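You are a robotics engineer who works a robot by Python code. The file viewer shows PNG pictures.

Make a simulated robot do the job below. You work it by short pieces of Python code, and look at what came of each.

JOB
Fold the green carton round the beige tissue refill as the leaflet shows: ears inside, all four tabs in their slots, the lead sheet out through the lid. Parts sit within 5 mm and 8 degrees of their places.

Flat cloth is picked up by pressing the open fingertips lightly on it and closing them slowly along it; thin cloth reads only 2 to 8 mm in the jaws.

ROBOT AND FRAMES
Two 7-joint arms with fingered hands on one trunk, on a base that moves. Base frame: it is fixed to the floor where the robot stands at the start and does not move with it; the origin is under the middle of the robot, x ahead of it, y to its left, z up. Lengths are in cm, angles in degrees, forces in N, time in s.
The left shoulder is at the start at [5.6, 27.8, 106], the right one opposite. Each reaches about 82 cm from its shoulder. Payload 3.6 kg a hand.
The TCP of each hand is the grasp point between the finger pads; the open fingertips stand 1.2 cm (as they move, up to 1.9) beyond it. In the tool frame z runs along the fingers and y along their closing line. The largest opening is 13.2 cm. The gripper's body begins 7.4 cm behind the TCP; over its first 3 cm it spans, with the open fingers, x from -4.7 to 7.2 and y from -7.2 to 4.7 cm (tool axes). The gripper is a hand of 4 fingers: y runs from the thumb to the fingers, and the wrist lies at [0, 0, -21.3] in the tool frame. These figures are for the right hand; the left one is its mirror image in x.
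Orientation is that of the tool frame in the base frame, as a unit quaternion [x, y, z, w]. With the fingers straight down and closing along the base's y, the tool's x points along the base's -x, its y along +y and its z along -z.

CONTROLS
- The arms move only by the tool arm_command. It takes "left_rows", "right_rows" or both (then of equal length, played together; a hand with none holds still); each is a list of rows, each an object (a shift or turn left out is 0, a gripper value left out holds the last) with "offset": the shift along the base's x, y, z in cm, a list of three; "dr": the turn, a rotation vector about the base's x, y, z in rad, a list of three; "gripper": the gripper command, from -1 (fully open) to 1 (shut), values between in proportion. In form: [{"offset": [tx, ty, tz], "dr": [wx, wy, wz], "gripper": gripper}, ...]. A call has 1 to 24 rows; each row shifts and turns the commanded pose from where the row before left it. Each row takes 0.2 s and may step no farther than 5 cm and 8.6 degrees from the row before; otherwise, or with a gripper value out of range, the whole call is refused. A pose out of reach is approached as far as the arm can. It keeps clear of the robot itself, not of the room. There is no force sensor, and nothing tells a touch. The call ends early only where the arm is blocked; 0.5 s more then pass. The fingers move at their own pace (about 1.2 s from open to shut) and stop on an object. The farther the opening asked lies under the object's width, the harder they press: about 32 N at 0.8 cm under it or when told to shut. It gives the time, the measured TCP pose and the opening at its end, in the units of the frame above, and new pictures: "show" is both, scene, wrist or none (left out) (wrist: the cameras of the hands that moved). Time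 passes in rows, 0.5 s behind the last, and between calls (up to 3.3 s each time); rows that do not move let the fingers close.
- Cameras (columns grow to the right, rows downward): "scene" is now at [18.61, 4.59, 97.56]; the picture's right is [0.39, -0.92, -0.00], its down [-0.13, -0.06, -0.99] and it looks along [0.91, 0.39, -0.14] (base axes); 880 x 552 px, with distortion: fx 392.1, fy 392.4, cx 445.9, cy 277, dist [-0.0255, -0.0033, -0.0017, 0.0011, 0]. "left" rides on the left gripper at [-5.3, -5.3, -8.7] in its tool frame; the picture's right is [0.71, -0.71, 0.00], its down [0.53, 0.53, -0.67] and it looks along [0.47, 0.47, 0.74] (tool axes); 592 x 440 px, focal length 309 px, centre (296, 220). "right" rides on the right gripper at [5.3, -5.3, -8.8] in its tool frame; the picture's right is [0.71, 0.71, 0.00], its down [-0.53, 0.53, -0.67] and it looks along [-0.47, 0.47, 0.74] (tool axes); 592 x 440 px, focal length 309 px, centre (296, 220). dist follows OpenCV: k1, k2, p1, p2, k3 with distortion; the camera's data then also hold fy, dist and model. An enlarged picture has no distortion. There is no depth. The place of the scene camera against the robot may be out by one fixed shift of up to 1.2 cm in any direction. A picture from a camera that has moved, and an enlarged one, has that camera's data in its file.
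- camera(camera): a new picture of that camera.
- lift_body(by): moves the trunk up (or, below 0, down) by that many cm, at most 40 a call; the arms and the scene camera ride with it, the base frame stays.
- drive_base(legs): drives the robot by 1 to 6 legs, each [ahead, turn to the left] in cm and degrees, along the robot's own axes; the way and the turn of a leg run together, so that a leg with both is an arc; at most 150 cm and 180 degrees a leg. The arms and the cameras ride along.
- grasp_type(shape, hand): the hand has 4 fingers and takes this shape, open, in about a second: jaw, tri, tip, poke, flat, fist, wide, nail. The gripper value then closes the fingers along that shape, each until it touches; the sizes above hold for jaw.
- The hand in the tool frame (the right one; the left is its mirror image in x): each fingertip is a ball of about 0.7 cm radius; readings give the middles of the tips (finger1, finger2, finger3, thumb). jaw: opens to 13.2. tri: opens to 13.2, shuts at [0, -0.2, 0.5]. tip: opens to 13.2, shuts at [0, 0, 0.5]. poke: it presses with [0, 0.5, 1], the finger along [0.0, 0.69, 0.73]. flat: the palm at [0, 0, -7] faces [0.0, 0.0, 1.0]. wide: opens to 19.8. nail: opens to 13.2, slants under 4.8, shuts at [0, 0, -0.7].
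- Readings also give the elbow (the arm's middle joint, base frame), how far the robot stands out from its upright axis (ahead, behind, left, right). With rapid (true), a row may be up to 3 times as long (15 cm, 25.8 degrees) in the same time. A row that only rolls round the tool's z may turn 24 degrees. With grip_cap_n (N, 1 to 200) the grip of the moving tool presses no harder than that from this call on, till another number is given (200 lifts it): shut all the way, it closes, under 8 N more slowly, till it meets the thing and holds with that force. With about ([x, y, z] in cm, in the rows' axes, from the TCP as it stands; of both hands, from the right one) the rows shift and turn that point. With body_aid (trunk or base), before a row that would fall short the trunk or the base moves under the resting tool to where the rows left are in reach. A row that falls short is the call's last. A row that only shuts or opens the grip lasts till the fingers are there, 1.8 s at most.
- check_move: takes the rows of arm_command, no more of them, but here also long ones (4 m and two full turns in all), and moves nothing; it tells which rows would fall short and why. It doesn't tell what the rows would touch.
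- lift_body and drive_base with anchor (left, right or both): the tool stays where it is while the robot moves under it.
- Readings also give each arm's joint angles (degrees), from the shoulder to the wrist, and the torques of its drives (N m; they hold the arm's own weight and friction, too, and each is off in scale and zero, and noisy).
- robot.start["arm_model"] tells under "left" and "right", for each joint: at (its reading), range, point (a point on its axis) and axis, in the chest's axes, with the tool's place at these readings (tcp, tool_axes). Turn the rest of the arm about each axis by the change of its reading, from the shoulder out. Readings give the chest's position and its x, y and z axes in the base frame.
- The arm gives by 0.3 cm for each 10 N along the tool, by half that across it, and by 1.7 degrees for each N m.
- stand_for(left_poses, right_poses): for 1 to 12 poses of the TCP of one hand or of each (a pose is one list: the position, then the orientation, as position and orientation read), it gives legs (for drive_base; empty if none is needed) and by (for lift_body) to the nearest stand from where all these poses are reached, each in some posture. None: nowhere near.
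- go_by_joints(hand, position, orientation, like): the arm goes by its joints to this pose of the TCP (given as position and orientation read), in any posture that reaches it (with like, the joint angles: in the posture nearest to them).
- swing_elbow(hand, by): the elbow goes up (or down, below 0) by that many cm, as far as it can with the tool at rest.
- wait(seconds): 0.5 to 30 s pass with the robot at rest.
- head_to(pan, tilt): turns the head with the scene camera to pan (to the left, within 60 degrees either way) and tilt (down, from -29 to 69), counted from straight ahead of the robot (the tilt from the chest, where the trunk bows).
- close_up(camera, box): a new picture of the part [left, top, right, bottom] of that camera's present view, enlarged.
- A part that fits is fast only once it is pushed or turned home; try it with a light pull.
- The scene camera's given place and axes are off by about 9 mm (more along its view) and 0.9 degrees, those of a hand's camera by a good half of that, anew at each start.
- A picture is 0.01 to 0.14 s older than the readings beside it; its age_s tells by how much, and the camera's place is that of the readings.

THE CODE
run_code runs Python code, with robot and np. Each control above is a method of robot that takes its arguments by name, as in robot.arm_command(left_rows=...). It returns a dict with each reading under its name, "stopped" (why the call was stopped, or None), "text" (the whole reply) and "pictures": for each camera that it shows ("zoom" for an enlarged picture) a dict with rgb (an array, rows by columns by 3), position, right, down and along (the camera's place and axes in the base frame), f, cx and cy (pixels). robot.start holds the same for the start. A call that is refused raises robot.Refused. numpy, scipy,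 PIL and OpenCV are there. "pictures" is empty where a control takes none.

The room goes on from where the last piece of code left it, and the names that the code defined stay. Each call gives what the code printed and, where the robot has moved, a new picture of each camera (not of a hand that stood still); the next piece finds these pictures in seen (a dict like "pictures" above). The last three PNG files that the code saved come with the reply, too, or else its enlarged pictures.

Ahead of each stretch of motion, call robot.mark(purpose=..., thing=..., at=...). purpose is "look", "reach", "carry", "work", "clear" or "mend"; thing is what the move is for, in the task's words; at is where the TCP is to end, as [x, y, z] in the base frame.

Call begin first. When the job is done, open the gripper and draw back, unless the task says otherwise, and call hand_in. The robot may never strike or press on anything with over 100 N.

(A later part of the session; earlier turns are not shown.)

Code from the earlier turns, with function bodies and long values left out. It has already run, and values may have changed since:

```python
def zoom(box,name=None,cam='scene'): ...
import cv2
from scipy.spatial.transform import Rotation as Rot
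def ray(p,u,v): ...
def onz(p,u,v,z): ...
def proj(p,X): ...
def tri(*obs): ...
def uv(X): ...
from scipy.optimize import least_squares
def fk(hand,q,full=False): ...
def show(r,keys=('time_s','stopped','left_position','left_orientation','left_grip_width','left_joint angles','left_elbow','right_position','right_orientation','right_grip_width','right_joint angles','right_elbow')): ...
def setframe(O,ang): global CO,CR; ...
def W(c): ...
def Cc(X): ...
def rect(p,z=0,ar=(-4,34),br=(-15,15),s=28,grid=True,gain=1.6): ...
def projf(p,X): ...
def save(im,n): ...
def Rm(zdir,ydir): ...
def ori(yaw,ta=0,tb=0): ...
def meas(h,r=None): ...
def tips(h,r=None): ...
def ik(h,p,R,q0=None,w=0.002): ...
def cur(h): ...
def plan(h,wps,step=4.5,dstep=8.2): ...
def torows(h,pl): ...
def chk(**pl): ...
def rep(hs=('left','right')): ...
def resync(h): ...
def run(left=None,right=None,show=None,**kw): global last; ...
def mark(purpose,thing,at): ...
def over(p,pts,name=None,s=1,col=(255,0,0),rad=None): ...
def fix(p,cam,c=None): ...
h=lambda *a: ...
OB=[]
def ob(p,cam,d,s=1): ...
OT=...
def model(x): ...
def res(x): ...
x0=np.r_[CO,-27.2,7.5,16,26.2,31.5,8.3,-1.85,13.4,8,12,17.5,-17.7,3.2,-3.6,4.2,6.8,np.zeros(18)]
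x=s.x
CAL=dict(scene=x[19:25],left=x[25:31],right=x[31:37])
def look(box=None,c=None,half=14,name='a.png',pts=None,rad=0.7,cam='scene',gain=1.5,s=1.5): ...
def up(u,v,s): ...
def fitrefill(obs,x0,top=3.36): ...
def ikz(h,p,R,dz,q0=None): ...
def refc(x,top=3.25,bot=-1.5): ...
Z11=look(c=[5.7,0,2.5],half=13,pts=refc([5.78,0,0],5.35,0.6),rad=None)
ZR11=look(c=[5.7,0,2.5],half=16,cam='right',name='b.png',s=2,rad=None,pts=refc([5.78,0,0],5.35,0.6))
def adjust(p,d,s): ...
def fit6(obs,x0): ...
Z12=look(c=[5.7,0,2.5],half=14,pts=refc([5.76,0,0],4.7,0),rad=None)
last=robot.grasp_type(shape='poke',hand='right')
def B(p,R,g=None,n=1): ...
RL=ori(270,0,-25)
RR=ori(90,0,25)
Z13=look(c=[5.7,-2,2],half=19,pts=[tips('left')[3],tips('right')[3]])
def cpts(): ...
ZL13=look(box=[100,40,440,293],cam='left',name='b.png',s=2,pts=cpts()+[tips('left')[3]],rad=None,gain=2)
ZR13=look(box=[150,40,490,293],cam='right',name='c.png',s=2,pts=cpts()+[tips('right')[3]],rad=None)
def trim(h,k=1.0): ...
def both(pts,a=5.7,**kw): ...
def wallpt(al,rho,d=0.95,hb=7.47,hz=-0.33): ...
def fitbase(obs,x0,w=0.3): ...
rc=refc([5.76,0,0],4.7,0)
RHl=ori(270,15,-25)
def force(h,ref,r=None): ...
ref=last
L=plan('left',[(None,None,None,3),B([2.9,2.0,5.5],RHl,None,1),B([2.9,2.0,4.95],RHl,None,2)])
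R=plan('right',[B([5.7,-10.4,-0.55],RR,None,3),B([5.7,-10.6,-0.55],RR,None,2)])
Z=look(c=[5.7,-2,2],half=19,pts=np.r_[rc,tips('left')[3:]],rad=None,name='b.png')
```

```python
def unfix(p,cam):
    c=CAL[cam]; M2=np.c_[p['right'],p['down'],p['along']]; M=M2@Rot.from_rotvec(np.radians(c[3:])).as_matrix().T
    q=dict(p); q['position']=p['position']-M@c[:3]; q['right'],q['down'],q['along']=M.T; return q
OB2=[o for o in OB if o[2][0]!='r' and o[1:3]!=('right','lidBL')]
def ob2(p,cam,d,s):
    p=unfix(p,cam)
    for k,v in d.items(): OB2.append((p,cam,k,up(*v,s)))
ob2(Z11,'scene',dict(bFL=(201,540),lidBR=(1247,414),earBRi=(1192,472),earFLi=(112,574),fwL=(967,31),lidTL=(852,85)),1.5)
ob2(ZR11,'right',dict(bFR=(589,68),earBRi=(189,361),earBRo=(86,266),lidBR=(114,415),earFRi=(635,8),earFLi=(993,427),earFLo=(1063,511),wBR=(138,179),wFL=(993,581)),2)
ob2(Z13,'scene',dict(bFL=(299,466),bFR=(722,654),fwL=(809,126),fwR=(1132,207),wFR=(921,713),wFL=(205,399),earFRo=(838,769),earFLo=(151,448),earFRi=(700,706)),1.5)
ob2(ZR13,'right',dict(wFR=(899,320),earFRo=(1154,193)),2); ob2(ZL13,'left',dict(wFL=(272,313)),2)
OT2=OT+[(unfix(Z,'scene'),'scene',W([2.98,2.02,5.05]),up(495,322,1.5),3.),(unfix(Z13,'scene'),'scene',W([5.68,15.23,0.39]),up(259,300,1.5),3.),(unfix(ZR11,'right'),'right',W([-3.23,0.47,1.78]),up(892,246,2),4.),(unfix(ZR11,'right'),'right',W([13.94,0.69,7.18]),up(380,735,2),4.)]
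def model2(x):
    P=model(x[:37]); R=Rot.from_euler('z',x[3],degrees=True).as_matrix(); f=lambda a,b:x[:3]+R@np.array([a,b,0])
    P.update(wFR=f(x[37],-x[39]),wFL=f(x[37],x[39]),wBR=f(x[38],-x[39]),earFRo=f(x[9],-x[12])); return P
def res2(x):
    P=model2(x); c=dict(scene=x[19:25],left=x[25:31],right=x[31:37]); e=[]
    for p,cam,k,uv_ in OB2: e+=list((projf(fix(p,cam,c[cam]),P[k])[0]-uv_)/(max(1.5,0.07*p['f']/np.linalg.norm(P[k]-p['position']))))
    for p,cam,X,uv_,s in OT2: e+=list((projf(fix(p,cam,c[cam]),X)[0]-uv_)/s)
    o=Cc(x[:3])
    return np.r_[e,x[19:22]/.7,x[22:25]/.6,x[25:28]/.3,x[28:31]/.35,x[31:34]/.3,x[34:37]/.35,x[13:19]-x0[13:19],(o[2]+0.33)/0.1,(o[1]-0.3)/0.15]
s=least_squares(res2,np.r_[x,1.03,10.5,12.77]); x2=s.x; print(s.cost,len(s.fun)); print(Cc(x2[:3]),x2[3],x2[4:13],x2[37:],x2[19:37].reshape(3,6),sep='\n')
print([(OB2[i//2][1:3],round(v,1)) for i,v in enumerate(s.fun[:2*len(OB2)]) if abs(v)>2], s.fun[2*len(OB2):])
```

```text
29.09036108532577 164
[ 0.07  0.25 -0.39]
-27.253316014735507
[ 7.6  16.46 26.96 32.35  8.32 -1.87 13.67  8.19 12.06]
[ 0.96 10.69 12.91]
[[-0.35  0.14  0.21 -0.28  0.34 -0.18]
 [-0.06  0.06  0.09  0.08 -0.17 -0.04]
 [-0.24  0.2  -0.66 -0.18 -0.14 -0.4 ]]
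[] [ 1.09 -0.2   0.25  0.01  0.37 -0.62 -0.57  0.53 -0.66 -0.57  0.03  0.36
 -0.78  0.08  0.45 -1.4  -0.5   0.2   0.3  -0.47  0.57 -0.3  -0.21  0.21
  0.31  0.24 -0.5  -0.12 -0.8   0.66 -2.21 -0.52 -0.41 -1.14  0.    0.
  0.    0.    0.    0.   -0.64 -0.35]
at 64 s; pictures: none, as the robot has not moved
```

```python
Zraw=unfix(Z,'scene'); Z12raw=unfix(Z12,'scene')
CAL=dict(scene=x2[19:25],left=x2[25:31],right=x2[31:37]); setframe(x2[:3],x2[3])
PM={k:Cc(v) for k,v in model2(x2).items() if k[0]!='r'}
def refc(x,top=4.78,bot=0): return np.array([np.array([x[0],x[1],z])+Rot.from_euler('z',x[2],degrees=True).apply([sa*4.33,sb*6.86,0]) for z in(top,bot) for sa,sb in[(-1,1),(1,1),(1,-1),(-1,-1)]])
rc=refc([5.83,0,0])
def fit2(obs):
    s=least_squares(lambda x:np.concatenate([projf(p,W(np.r_[x[:2],0]+Rot.from_euler('z',x[2],degrees=True).apply(P)))[0]-uv_ for p,P,uv_ in obs]),np.zeros(3)); print('res',s.fun); return s.x
Z=fix(Zraw,'scene')
print(fit2([(Z,P,up(*v,1.5)) for P,v in[(PM['bFL'],(314,466)),(PM['bFR'],(745,647)),(PM['fwL'],(809,123)),(PM['lidTL'],(735,159))]]))
z12=fix(Z12raw,'scene')
print([Cc(onz(z12,*up(*v,1.5),CO[2]+h_)) for v,h_ in[((275,320),4.78),((535,166),4.78),((1058,327),4.78),((838,533),4.78),((829,731),0),((305,504),0)]])
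print([Cc(onz(z12,*up(*v,1.5),CO[2])) for v in[(340,547),(435,585),(633,676),(745,724),(622,685),(1078,522),(1174,410),(738,191),(803,157),(1229,338),(1287,294)]])
print(tips('right')[3],cur('right')[0],tips('left')[3],cur('left')[0])
```

```text
res [ 0.61 -0.66 -0.3   0.95 -0.8  -0.59  0.39 -0.21]
[ 0.34 -0.52  1.08]
[array([1.53, 6.85, 4.78]), array([10.36,  6.95,  4.78]), array([10.41, -6.83,  4.78]), array([ 1.58, -6.85,  4.78]), array([ 1.64, -6.81,  0.  ]), array([1.64, 7.05, 0.  ])]
[array([0.85, 5.26, 0.  ]), array([0.96, 2.64, 0.  ]), array([ 0.87, -2.66,  0.  ]), array([ 0.9 , -5.34,  0.  ]), array([ 0.52, -2.64,  0.  ]), array([10.74, -7.75,  0.  ]), array([16.31, -7.63,  0.  ]), array([20.29,  7.74,  0.  ]), array([23.29,  7.4 ,  0.  ]), array([20.32, -7.39,  0.  ]), array([23.38, -7.77,  0.  ])]
[  5.63 -11.1    0.06] [  5.64 -11.06   0.3 ] [2.92 1.77 5.44] [2.71 1.96 5.28]
at 64 s; pictures: none, as the robot has not moved
```

```python
def wp(side,al,rho,a,bc,d=0.92):
    t=np.radians(al); return [a,bc+side*(7.6+rho*np.cos(t)+d*np.sin(t)),-0.13+rho*np.sin(t)-d*np.cos(t)]
ref2=last
mark('work','right end wall of the green carton',wp(-1,96,4.5,6.1,-0.41))
pl_,Rl_=cur('left')
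L=plan('left',[(pl_+[0,0,-0.25],None,None,1)])
R=plan('right',[B([5.7,-11.7,0.2],RR),B(wp(-1,20,4.7,5.9,-0.41),RR,None,2)]+[B(wp(-1,al,rho,6.1,-0.41),RR) for al,rho in[(30,4.7),(42,4.7),(54,4.7),(66,4.65)]])
r=run(left=L,right=R); print(force('left',ref),force('right',ref),tips('left')[3],tips('right')[3])
Z=look(c=[5.7,-2,2],half=19)
```

```text
left tcp [2.91 2.01 5.93] err [0.2  0.05 0.9 ] rot [-0.55 -0.65 -0.13] w 0.0 
   q [39.8, 71.2, -56.0, 113.1, -99.3, 49.6, 131.6] elbow [-24.52  29.17  31.05] tq [3.51, 6.69, 0.32, -0.08, -0.12, 1.23, 0.07]
right tcp [  5.89 -11.15   4.13] err [-0.21 -0.2  -0.07] rot [-0.23 -0.17 -0.03] w 0.02 
   q [72.7, 5.8, -74.4, 63.8, 78.7, -58.6, -17.8] elbow [ -4.04 -46.54  28.39] tq [16.06, 0.12, 7.84, 2.4, 0.61, 1.14, -0.01]
[ 1.61 -0.27 13.43] [ 0.75 -3.   -8.46] [2.99 1.46 5.86] [  5.94 -11.42   3.02]
at 66 s; pictures: scene, right, left, a.png
```

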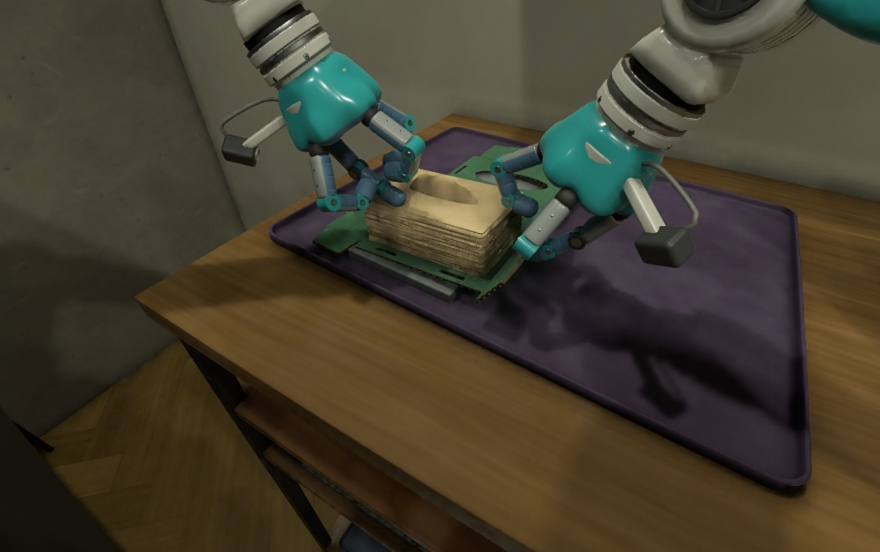

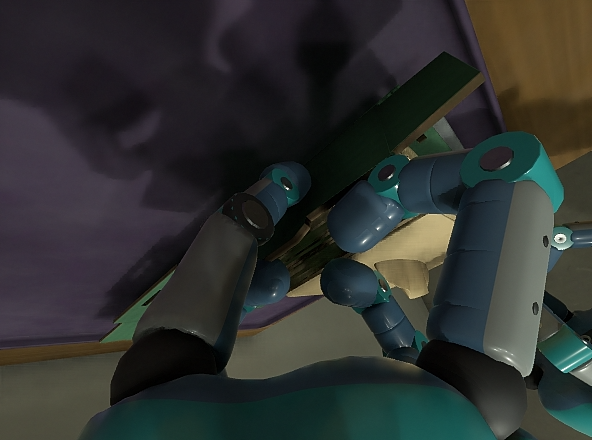

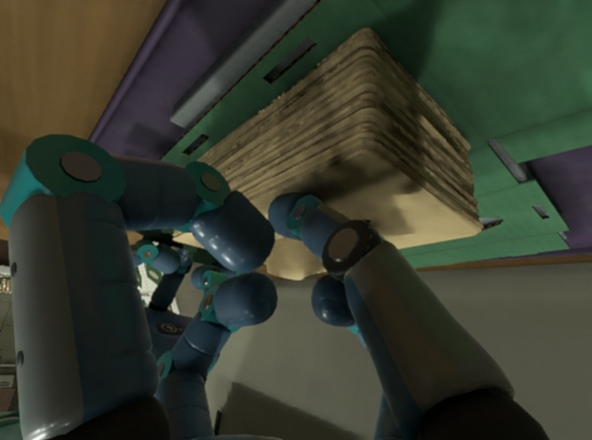

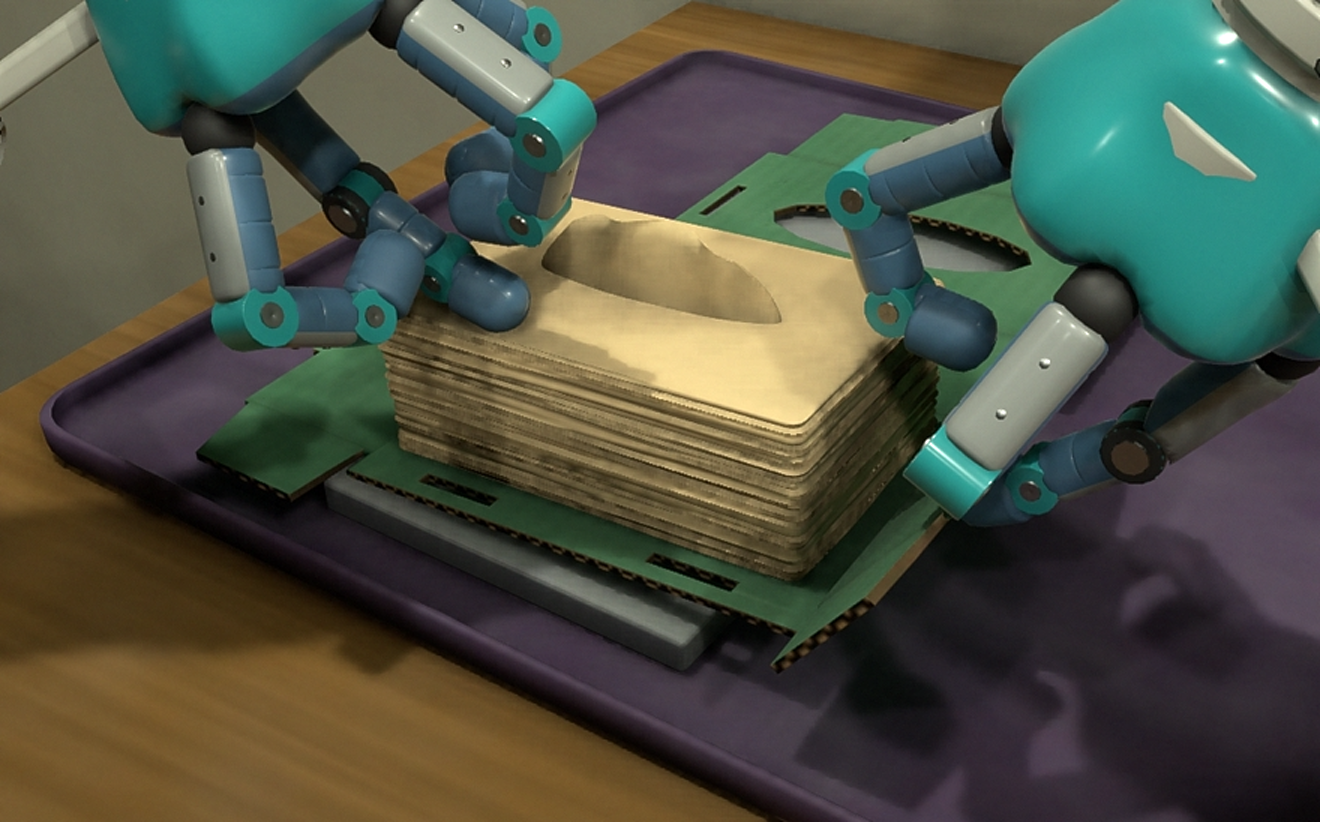

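```python
print(last['right_fingertips'],tips('right'))
Z=look(box=[450,170,620,305],name='a.png',pts=tips('right'),gain=2)
ZR=look(box=[200,60,500,300],cam='right',name='b.png',s=2,rad=None,gain=2.2)
```

```text
[[2.05, -0.06, -2.7], [-0.09, 1.87, -2.63], [-1.86, 0.0, -2.68], [-0.04, -0.71, 0.89]] [[  3.84 -12.34   6.55]
 [  5.98 -10.55   7.3 ]
 [  7.75 -12.27   6.57]
 [  5.94 -11.42   3.02]]
at 66 s; pictures: a.png, b.png
```

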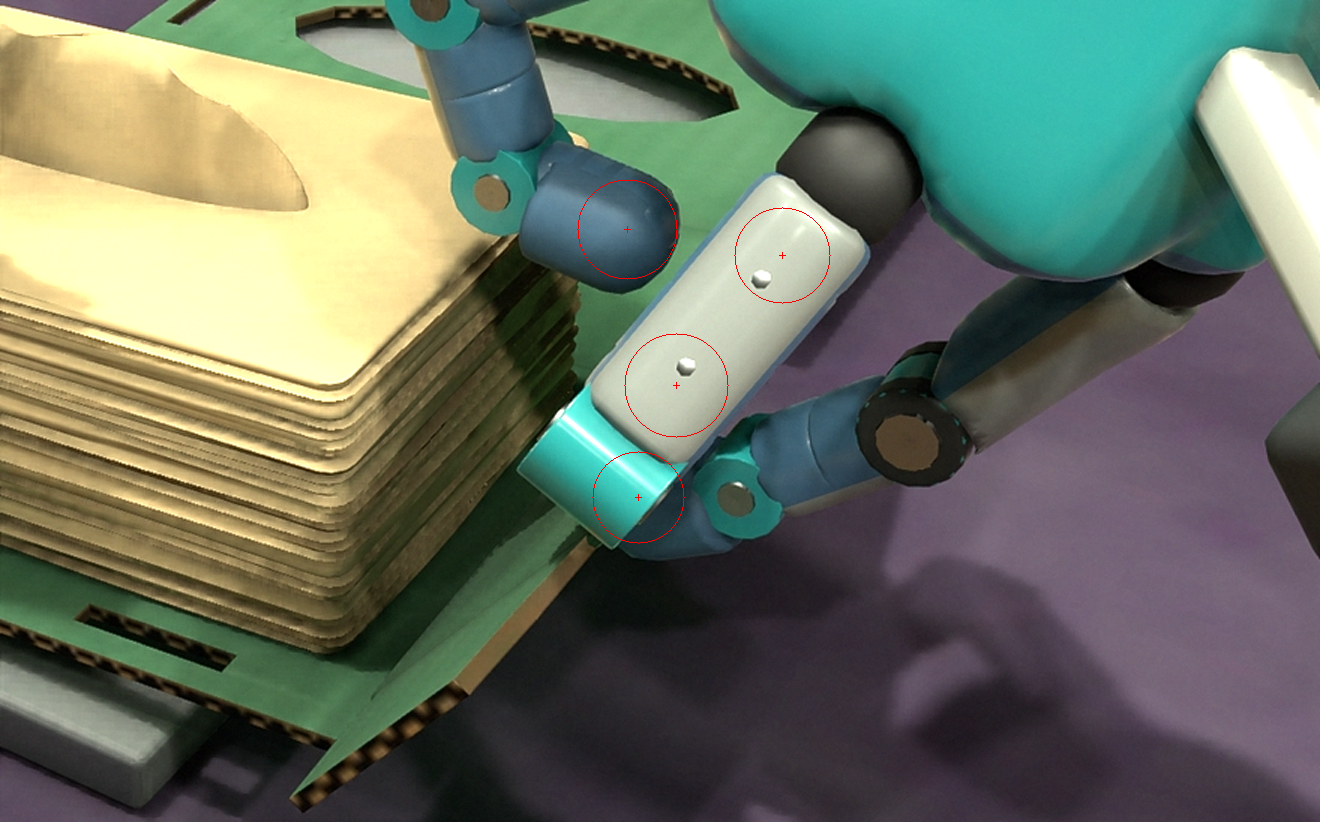

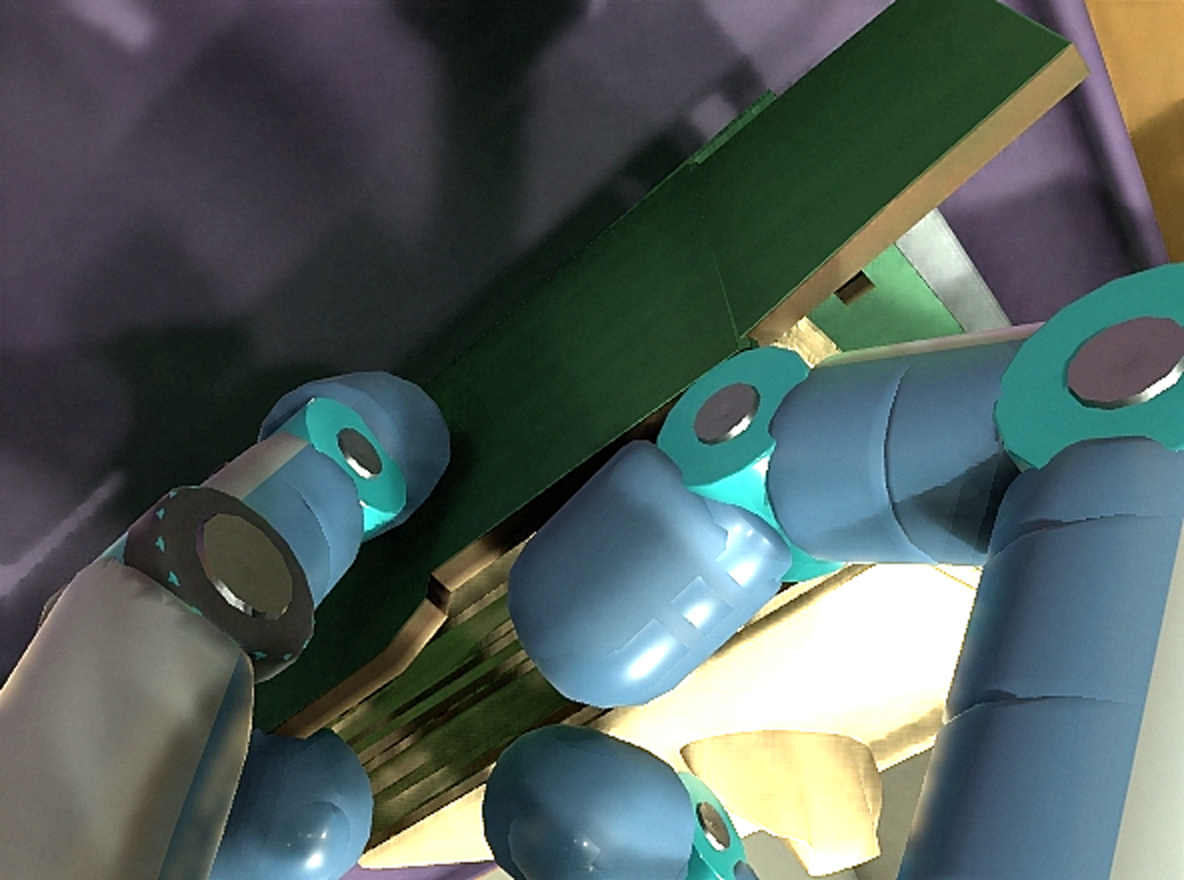

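```python
def T(*o):
    X,e=tri(*[(p,*up(*uv_,s)) for p,uv_,s in o]); return Cc(X),e
print(T((Z,(469,694),1.5),(ZR,(1072,43),2)),T((Z,(456,680),1.5),(ZR,(1089,70),2)))
def ona(p,uv_,s,a=None,b=None,z=None):
    o,d=ray(p,*up(*uv_,s)); o=Cc(o); d=d@CR; i,v=(0,a) if a is not None else (1,b) if b is not None else (2,z); return o+d*(v-o[i])/d[i]
ea=T((Z,(469,694),1.5),(ZR,(1072,43),2))[0][0]
print('ear low outer',ona(Z,(303,811),1.5,a=ea),'wall corner',ona(ZR,(740,346),2,a=ea+2.83),'hinge',ona(ZR,(692,163),2,a=ea+2.83), 'tab',ona(ZR,(431,574),2,a=ea+2.83+5.8))
p,R=meas('right'); print('side joints',[p+R@np.array([sx*2.9,0,-1.7]) for sx in(1,-1)])
print('joint seen',ona(ZR,(727,412),2,a=3.0))
```

```text
(array([ -0.99, -11.94,   4.48]), [0.05, 0.05]) (array([ -0.99, -11.74,   4.62]), [0.05, 0.05])
ear low outer [-0.99 -9.75  1.17] wall corner [  1.84 -13.22   5.77] hinge [ 1.84 -9.95  1.41] tab [ 7.64 -8.5   2.83]
side joints [array([  2.99, -11.86,   5.67]), array([  8.79, -11.86,   5.68])]
joint seen [ 3.   -9.12  3.77]
at 66 s; pictures: none, as the robot has not moved
```

```python
mark('mend','right end wall of the green carton',[6,-12.3,3.7])
RR2=ori(90,0,10)
r=run(right=plan('right',[B([6.0,-11.4,3.55],ori(90,0,15),None,2),B([6.0,-12.2,3.3],RR2,None,2)])); print(force('left',ref),force('right',ref),tips('left')[3],tips('right')[3],last['right_fingertips'][3])
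Z=look(box=[300,130,640,343],name='a.png',gain=1.7)
ZR=look(box=[200,60,500,300],cam='right',name='b.png',s=1.5,rad=None,gain=2.2)
```

```text
right tcp [  5.88 -12.39   3.81] err [-0.12 -0.1   0.02] rot [0.35 0.14 0.09] w 0.02 
   q [78.5, -1.4, -77.1, 52.9, 80.4, -70.4, -18.3] elbow [ -5.16 -42.13  30.23] tq [14.08, 1.58, 4.39, 0.65, 0.18, 0.18, 0.04]
[ 0.59 -2.73 14.02] [-0.32 -0.98 -1.13] [2.9  1.83 5.52] [  5.87 -11.69   3.73] [0.01, 0.67, 0.2]
at 69 s; pictures: scene, right, a.png, b.png
```

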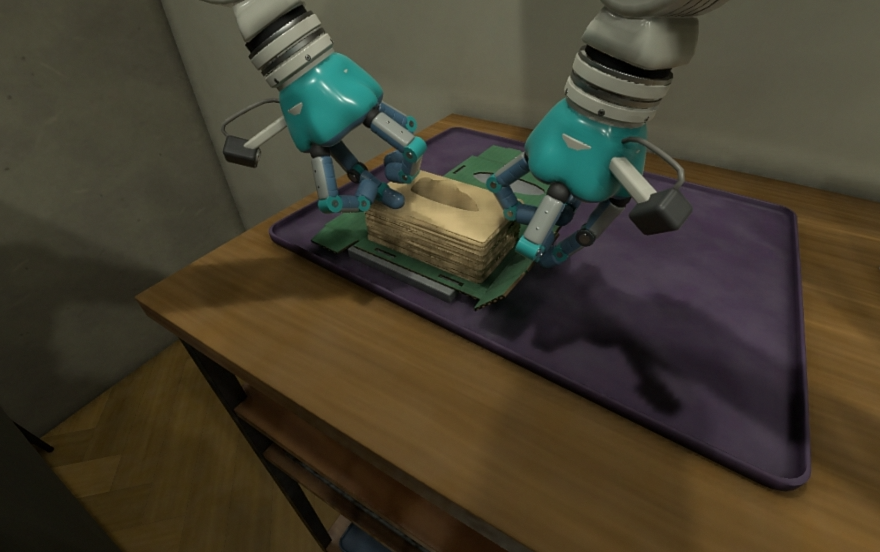

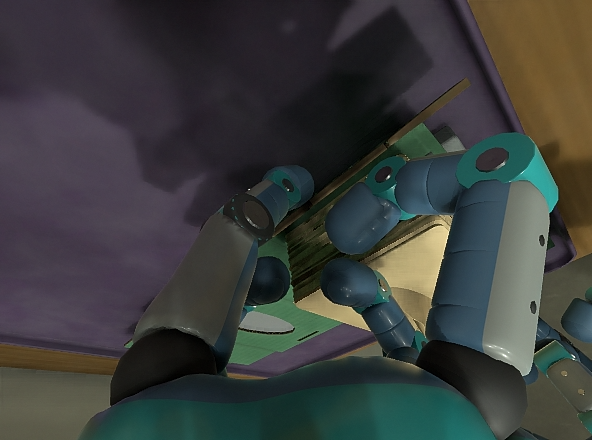

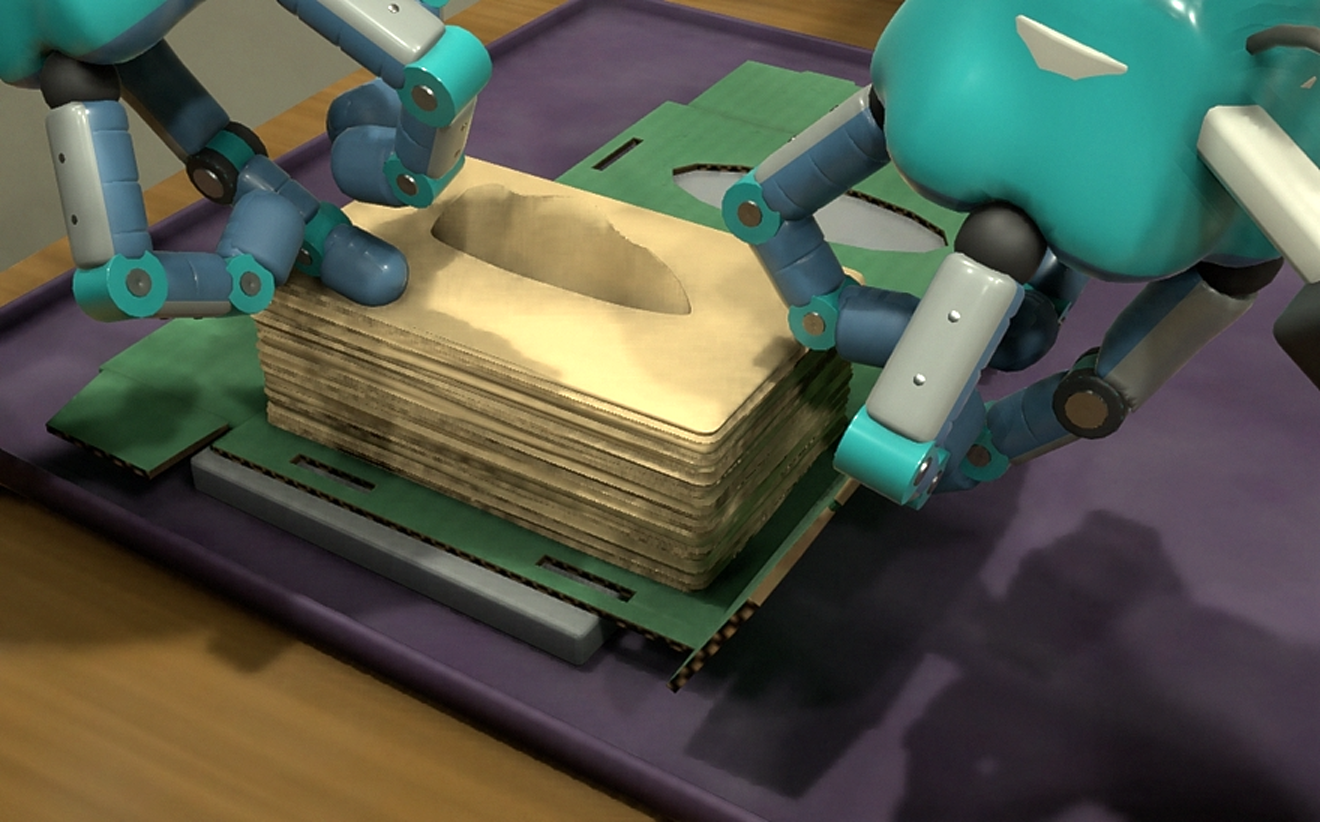

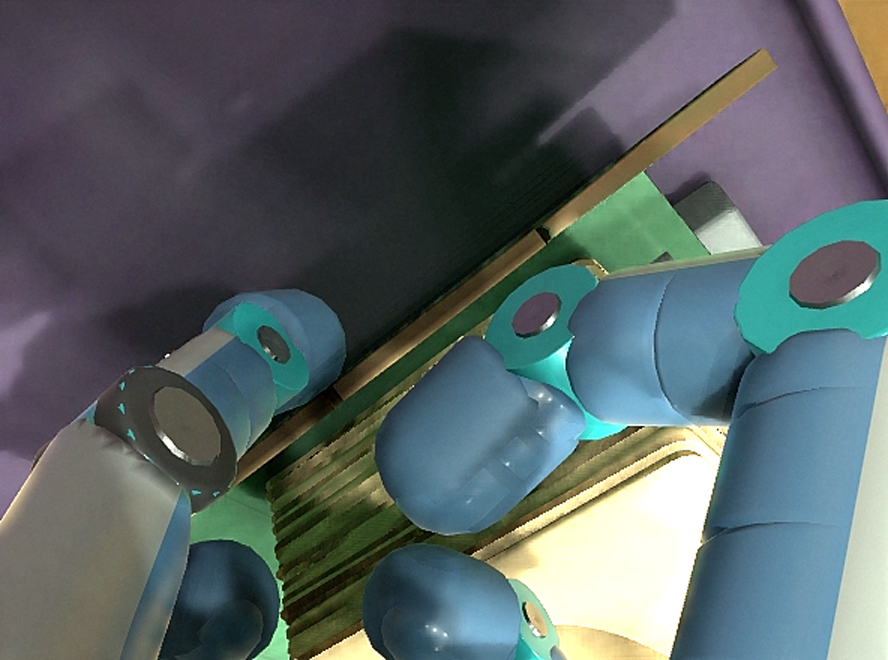

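```python
print(last['text'])
print(fit2([(Z,P,up(*v,1.5)) for P,v in[(PM['bFL'],(210,445)),(PM['bFR'],(697,652)),(PM['fwL'],(749,60)),(PM['lidTL'],(666,102))]]))
e1=T((Z,(761,606),1.5),(ZR,(762,49),1.5)); print(e1, ona(Z,(677,694),1.5,a=e1[0][0]))
print('wall corner',T((Z,(838,510),1.5),(ZR,(541,229),1.5)))
print('thumb distal joint',T((Z,(980,457),1.5),(ZR,(274,343),1.5)),'knuckle',T((Z,(1085,410),1.5),(ZR,(185,422),1.5)))
```

```text
time_s: 68.2
left_position: [92.16, 37.91, 93.99]
left_orientation: [0.938, -0.23, 0.079, 0.246]
left_grip_width: 0.0
left_shape: poke
left_fingertips: [[-1.81, 0.01, -2.69], [0.0, 1.87, -2.74], [1.9, 0.09, -2.71], [-0.03, -0.15, 0.46]]
left_joint angles: [39.8, 71.0, -56.1, 113.2, -99.5, 49.6, 131.8]
left_joint torques: [3.32, 7.53, 0.51, -1.09, -0.57, 1.46, 0.13]
left_elbow: [80.5, 74.37, 119.32]
right_position: [88.36, 23.81, 91.81]
right_orientation: [0.234, 0.968, 0.088, 0.02]
right_grip_width: 0.02
right_shape: poke
right_fingertips: [[1.94, 0.0, -2.65], [-0.09, 1.87, -2.63], [-1.86, 0.0, -2.68], [0.01, 0.67, 0.2]]
right_joint angles: [78.5, -1.4, -77.1, 52.9, 80.4, -70.4, -18.3]
right_joint torques: [14.08, 1.58, 4.39, 0.65, 0.18, 0.18, 0.04]
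right_elbow: [64.92, 2.42, 118.23]
right joints allow a turn about the tool's z of: [190.0, -150.0]
trunk travel left (down, up): [-53.3, 14.3]
robot x, y, heading: [42.26, 30.98, -23.4]
stands out: [52.2, 25.9, 61.9, 35.7]
chest position: [42.27, 30.85, 125.42]
chest axes: [[0.9159, -0.4013, -0.0056], [0.4013, 0.9159, 0.0007], [0.0048, -0.0028, 1.0]]
head pan, tilt: [30.0, 40.1]
res [ 0.05  0.53 -0.22 -0.47 -1.2   0.57  1.42 -0.1 ]
[ 0.58 -1.58  1.17]
(array([ -0.75, -11.58,   3.21]), [0.44, 0.44]) [-0.75 -9.51  0.02]
wall corner (array([  2.3 , -11.8 ,   3.75]), [0.51, 0.51])
thumb distal joint (array([  5.47, -13.62,   4.19]), [0.33, 0.33]) knuckle (array([  5.31, -15.45,   6.46]), [0.13, 0.13])
at 69 s; pictures: none, as the robot has not moved
```

```python
mark('work','right end wall of the green carton',wp(-1,92,4.3,6.2,-1.46))
RR2=ori(90,0,12)
pts=[wp(-1,al,rho,6.1,-1.46,0.75) for al,rho in[(60,4.65),(68,4.55),(76,4.45),(84,4.35),(92,4.3)]]; print(np.array(pts))
r=run(right=plan('right',[B(p,RR2) for p in pts])); print(force('left',ref),force('right',ref),tips('left')[3],tips('right')[3],last['right_fingertips'][3])
Z=look(box=[300,130,640,343],name='a.png',gain=1.7)
ZR=look(box=[200,60,500,300],cam='right',name='b.png',s=1.5,rad=None,gain=2.2)
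```

```text
[[  6.1  -12.03   3.52]
 [  6.1  -11.46   3.81]
 [  6.1  -10.86   4.01]
 [  6.1  -10.26   4.12]
 [  6.1   -9.66   4.19]]
right tcp [ 6.01 -9.91  4.82] err [-0.09 -0.15  0.14] rot [-0.    0.19  0.07] w 0.02 
   q [80.1, -5.9, -75.0, 45.9, 81.2, -69.9, -21.1] elbow [ -6.29 -39.99  30.7 ] tq [14.34, 1.86, 4.19, 0.84, 0.13, 0.36, -0.02]
[ 1.76 -1.79 12.06] [-0.85 -1.68 -0.99] [3.01 1.7  5.53] [ 6.   -9.71  4.42] [0.01, 0.11, 0.43]
at 70 s; pictures: scene, right, a.png, b.png
```

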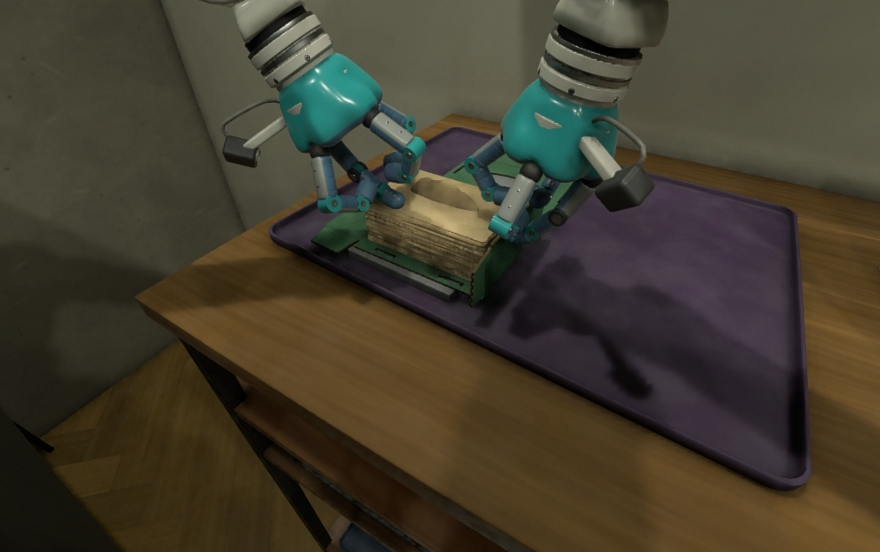

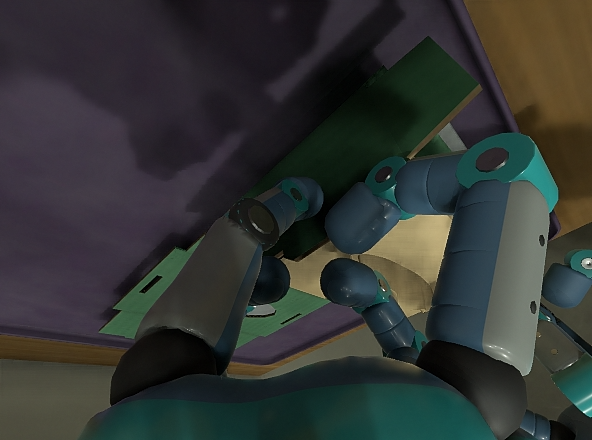

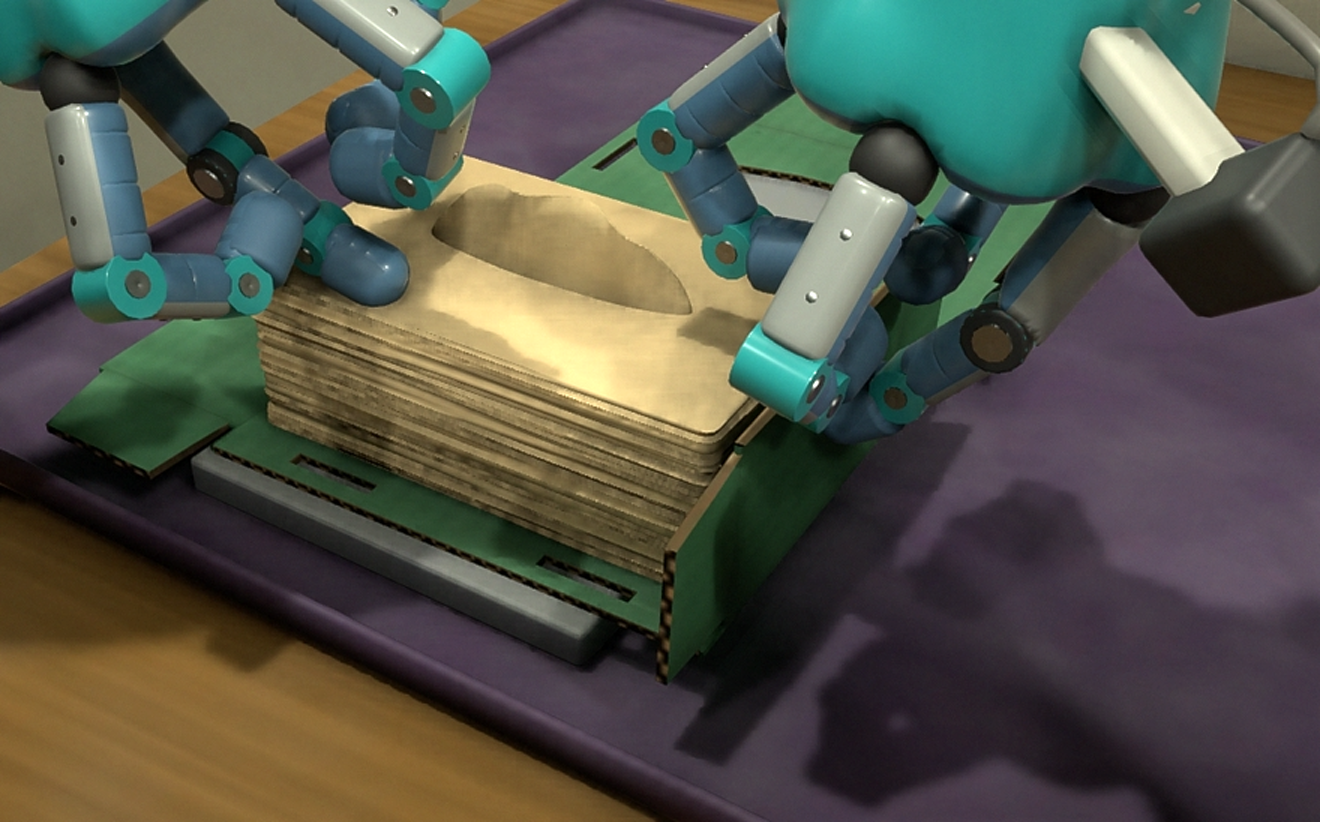

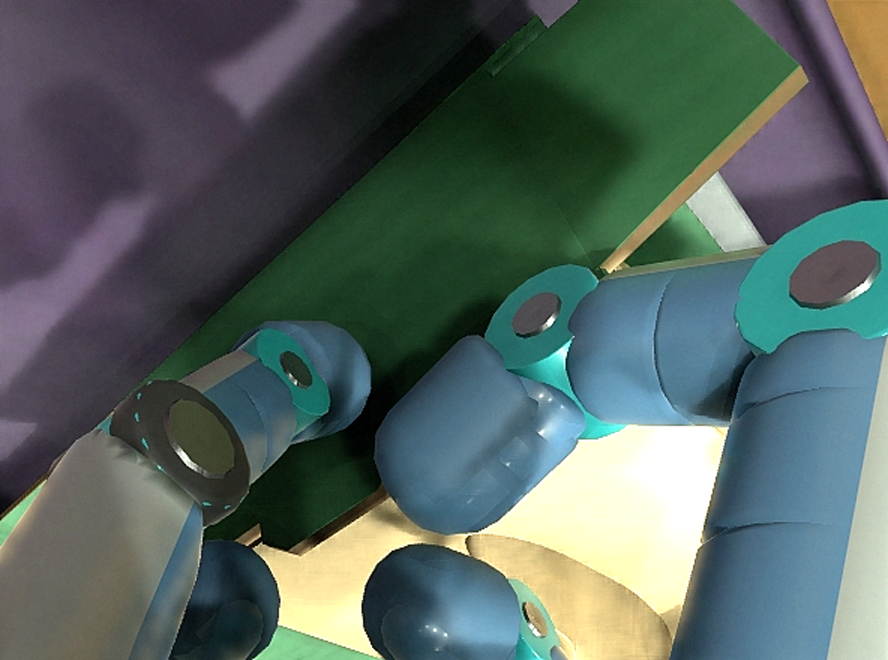

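```python
TH=0.28
def Rx(d): return Rot.from_euler('x',d,degrees=True).as_matrix()
def Ry(d): return Rot.from_euler('y',d,degrees=True).as_matrix()
def Rz(d): return Rot.from_euler('z',d,degrees=True).as_matrix()
ST=dict(a=0.58,b=-1.58,z=0,yaw=1.17,L=2,R=90,FL=0,BL=0,FR=0,BR=0,back=0,lid=0,front=0)
AB,AL,AF=11.0,16.58,26.94
def mp(panel,a,b,face=1,st=None):
    "flat-blank point (face 1 = inside/top, -1 = outside, 0 = middle) -> frame coordinates"
    s=st or ST; P=np.array([a,b,-TH/2+face*TH/2]); m=-TH/2
    def rot(P,c,R): c=np.array(c,float); return c+R@(P-c)
    if panel in('FL','FR'): P=rot(P,[0.96,0,m],Ry(s[panel]))
    if panel in('BL','BR'): P=rot(P,[10.69,0,m],Ry(-s[panel]))
    if panel in('L','FL','BL'): P=rot(P,[0,7.6,m],Rx(s['L']))
    if panel in('R','FR','BR'): P=rot(P,[0,-7.6,m],Rx(-s['R']))
    if panel=='front': P=rot(P,[AF,0,m],Ry(-s['front']))
    if panel in('front','lid'): P=rot(P,[AL,0,m],Ry(-s['lid']))
    if panel in('front','lid','back'): P=rot(P,[AB,0,m],Ry(-s['back']))
    return np.array([s['a'],s['b'],s['z']])+Rz(s['yaw'])@P
POLY=[('base',[(0,7.6),(0,-7.6),(AB,-7.6),(AB,7.6)]),('back',[(AB,7.6),(AB,-7.6),(AL,-7.6),(AL,7.6)]),('lid',[(16.46,8.32),(16.46,-8.32),(26.96,-8.32),(26.96,8.32)]),
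 ('front',[(AF,7.6),(AF,-7.6),(32.35,-7.6),(32.35,-5.15),(32.65,-5.05),(32.65,-2.9),(32.35,-2.8),(32.35,2.8),(32.65,2.9),(32.65,5.05),(32.35,5.15),(32.35,7.6)])]
for sg,n in((1,'L'),(-1,'R')):
    POLY+=[(n,[(a,sg*b) for a,b in[(0.96,7.6),(0.96,12.9),(4.45,12.9),(4.45,13.35),(4.85,13.7),(6.8,13.7),(7.2,13.35),(7.2,12.9),(10.69,12.9),(10.69,7.6)]]),
      ('F'+n,[(a,sg*b) for a,b in[(0.96,8.05),(-1.9,8.19),(-1.9,12.06),(0.96,12.6)]]),('B'+n,[(a,sg*b) for a,b in[(10.69,8.05),(13.6,8.19),(13.6,12.06),(10.69,12.6)]]),
      ('base',[(a,sg*b) for a,b in[(0.52,2.65),(0.9,2.65),(0.9,5.3),(0.52,5.3)]]),('lid',[(a,sg*b) for a,b in[(20.3,7.39),(23.35,7.39),(23.35,7.8),(20.3,7.8)]])]
def draw(p,name,s=1.5,gain=1.7,faces=(1,-1),only=None,pts=()):
    im=cv2.resize(np.clip(p['rgb']*float(gain),0,255).astype(np.uint8),None,fx=s,fy=s,interpolation=cv2.INTER_CUBIC).copy()
    for n,poly in POLY:
        if only and n not in only: continue
        for f in faces:
            X=W([mp(n,a,b,f) for a,b in poly])
            if ((X-p['position'])@p['along']).min()<0.5: continue
            q=(projf(p,X)+.5)*s-.5
            for u,v in q:
                if abs(u)<5000 and abs(v)<5000: cv2.circle(im,(int(round(u)),int(round(v))),2,(255,0,0) if f==1 else (0,120,255),-1)
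    for X in pts:
        u,v=(projf(p,W(X))[0]+.5)*s-.5; cv2.circle(im,(int(u),int(v)),int(0.75*s*p['f']/((W(X)-p['position'])@p['along'])),(255,255,0),1)
    save(im,name)
def fitst(keys,obs,apply=True):
    def mk(x): d=dict(ST); d.update(zip(keys,x)); return d
    x0=np.array([ST[k] for k in keys],float)
    s=least_squares(lambda x:np.r_[np.concatenate([projf(p,W(mp(*P,st=mk(x))))[0]-up(*uv_,sc) for p,P,uv_,sc in obs]),0.01*(x-x0)],x0)
    print('res',s.fun[:-len(keys)].round(1)); print({k:round(float(v),2) for k,v in zip(keys,s.x)})
    if apply: ST.update(zip(keys,map(float,s.x)))
fitst(['R','FR'],[(Z,('FR',-1.9,-8.19,-1),(667,685),1.5),(Z,('FR',-1.9,-12.06,-1),(677,553),1.5),(Z,('R',0.96,-12.9,-1),(745,446),1.5)])
fitst(['L'],[(Z,('FL',-1.9,12.06,1),(46,424),1.5),(Z,('L',0.96,12.9,1),(100,368),1.5)])
draw(Z,'a.png'); draw(ZR,'b.png',gain=2.2,only=['R','FR','BR'],pts=tips('right')[3:])
```

```text
res [-1.2  2.9 -0.9  2.7 -2.7  6. ]
{'R': 89.53, 'FR': -0.76}
res [-2.1  0.8 -2.3  0.2]
{'L': 1.59}
at 70 s; pictures: a.png, b.png
```

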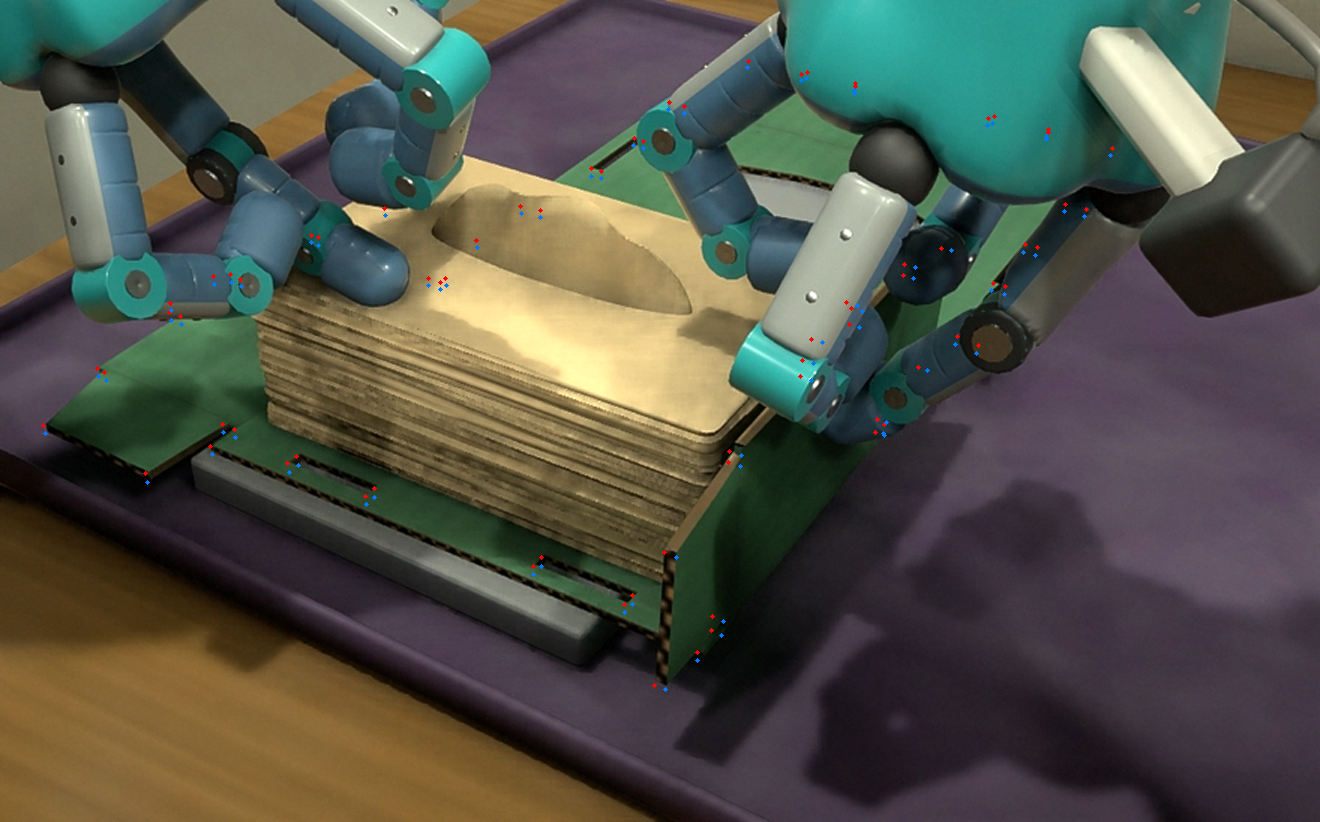

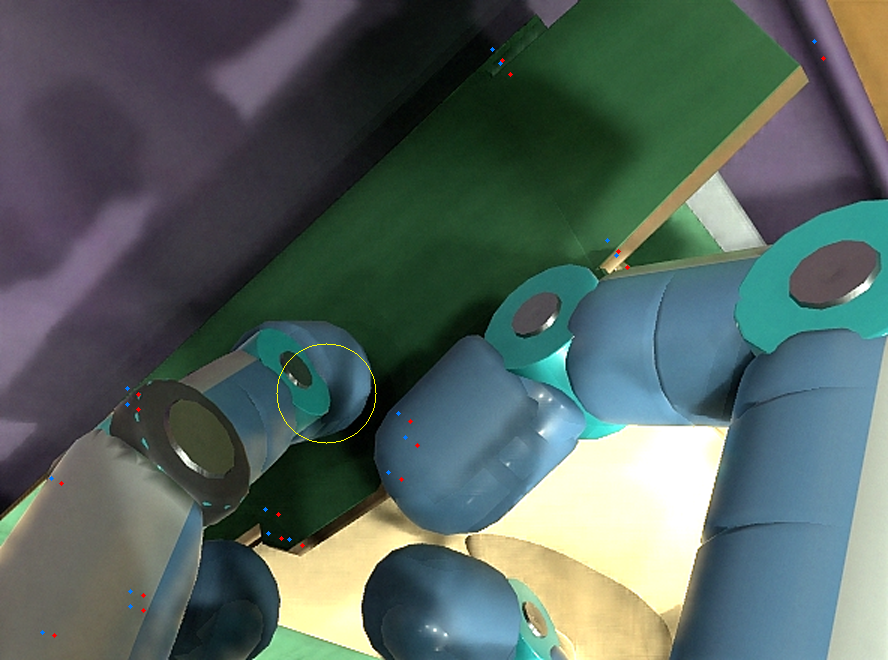

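```python
r=run(right=plan('right',[B([6.1,-8.85,4.2],RR2,None,2),(None,None,None,1)])); print(force('right',ref),tips('right')[3])
Z=look(box=[300,130,640,343],name='c.png',gain=1.7,s=1)
RHr=ori(90,15,25)
mark('reach','beige tissue refill (to hold it down)',[3.4,-4,6.5])
r=run(right=plan('right',[B([6.1,-10.3,4.3],RR2,None,2),B([6.0,-11.3,5.2],ori(90,0,16),None,1),B([5.3,-10.8,8.0],ori(90,8,22),None,2)]))
Z=look(box=[300,130,640,343],name='a.png',gain=1.7)
ZR=look(box=[150,0,560,305],cam='right',name='b.png',s=1.5,rad=None,gain=2.2)
```

```text
right tcp [ 6.1  -9.66  4.7 ] err [ 0.   -0.7   0.01] rot [-0.09  0.05  0.05] w 0.02 
   q [80.2, -6.3, -74.9, 45.3, 81.2, -69.8, -21.3] elbow [ -6.23 -39.7   31.09] tq [13.98, 2.08, 3.94, 0.83, 0.25, 0.27, 0.0]
[-0.31 -1.48 -0.47] [ 6.07 -9.59  4.21]
right tcp [  5.15 -11.79   8.42] err [-0.09 -0.81 -0.04] rot [-0.06 -0.05 -0.29] w 0.02 
   q [78.6, 9.9, -77.6, 76.9, 70.7, -61.2, -2.2] elbow [ -2.92 -47.89  31.87] tq [13.37, 2.61, 5.33, 0.22, -0.06, 0.2, -0.03]
at 73 s; pictures: scene, right, c.png, a.png, b.png
```

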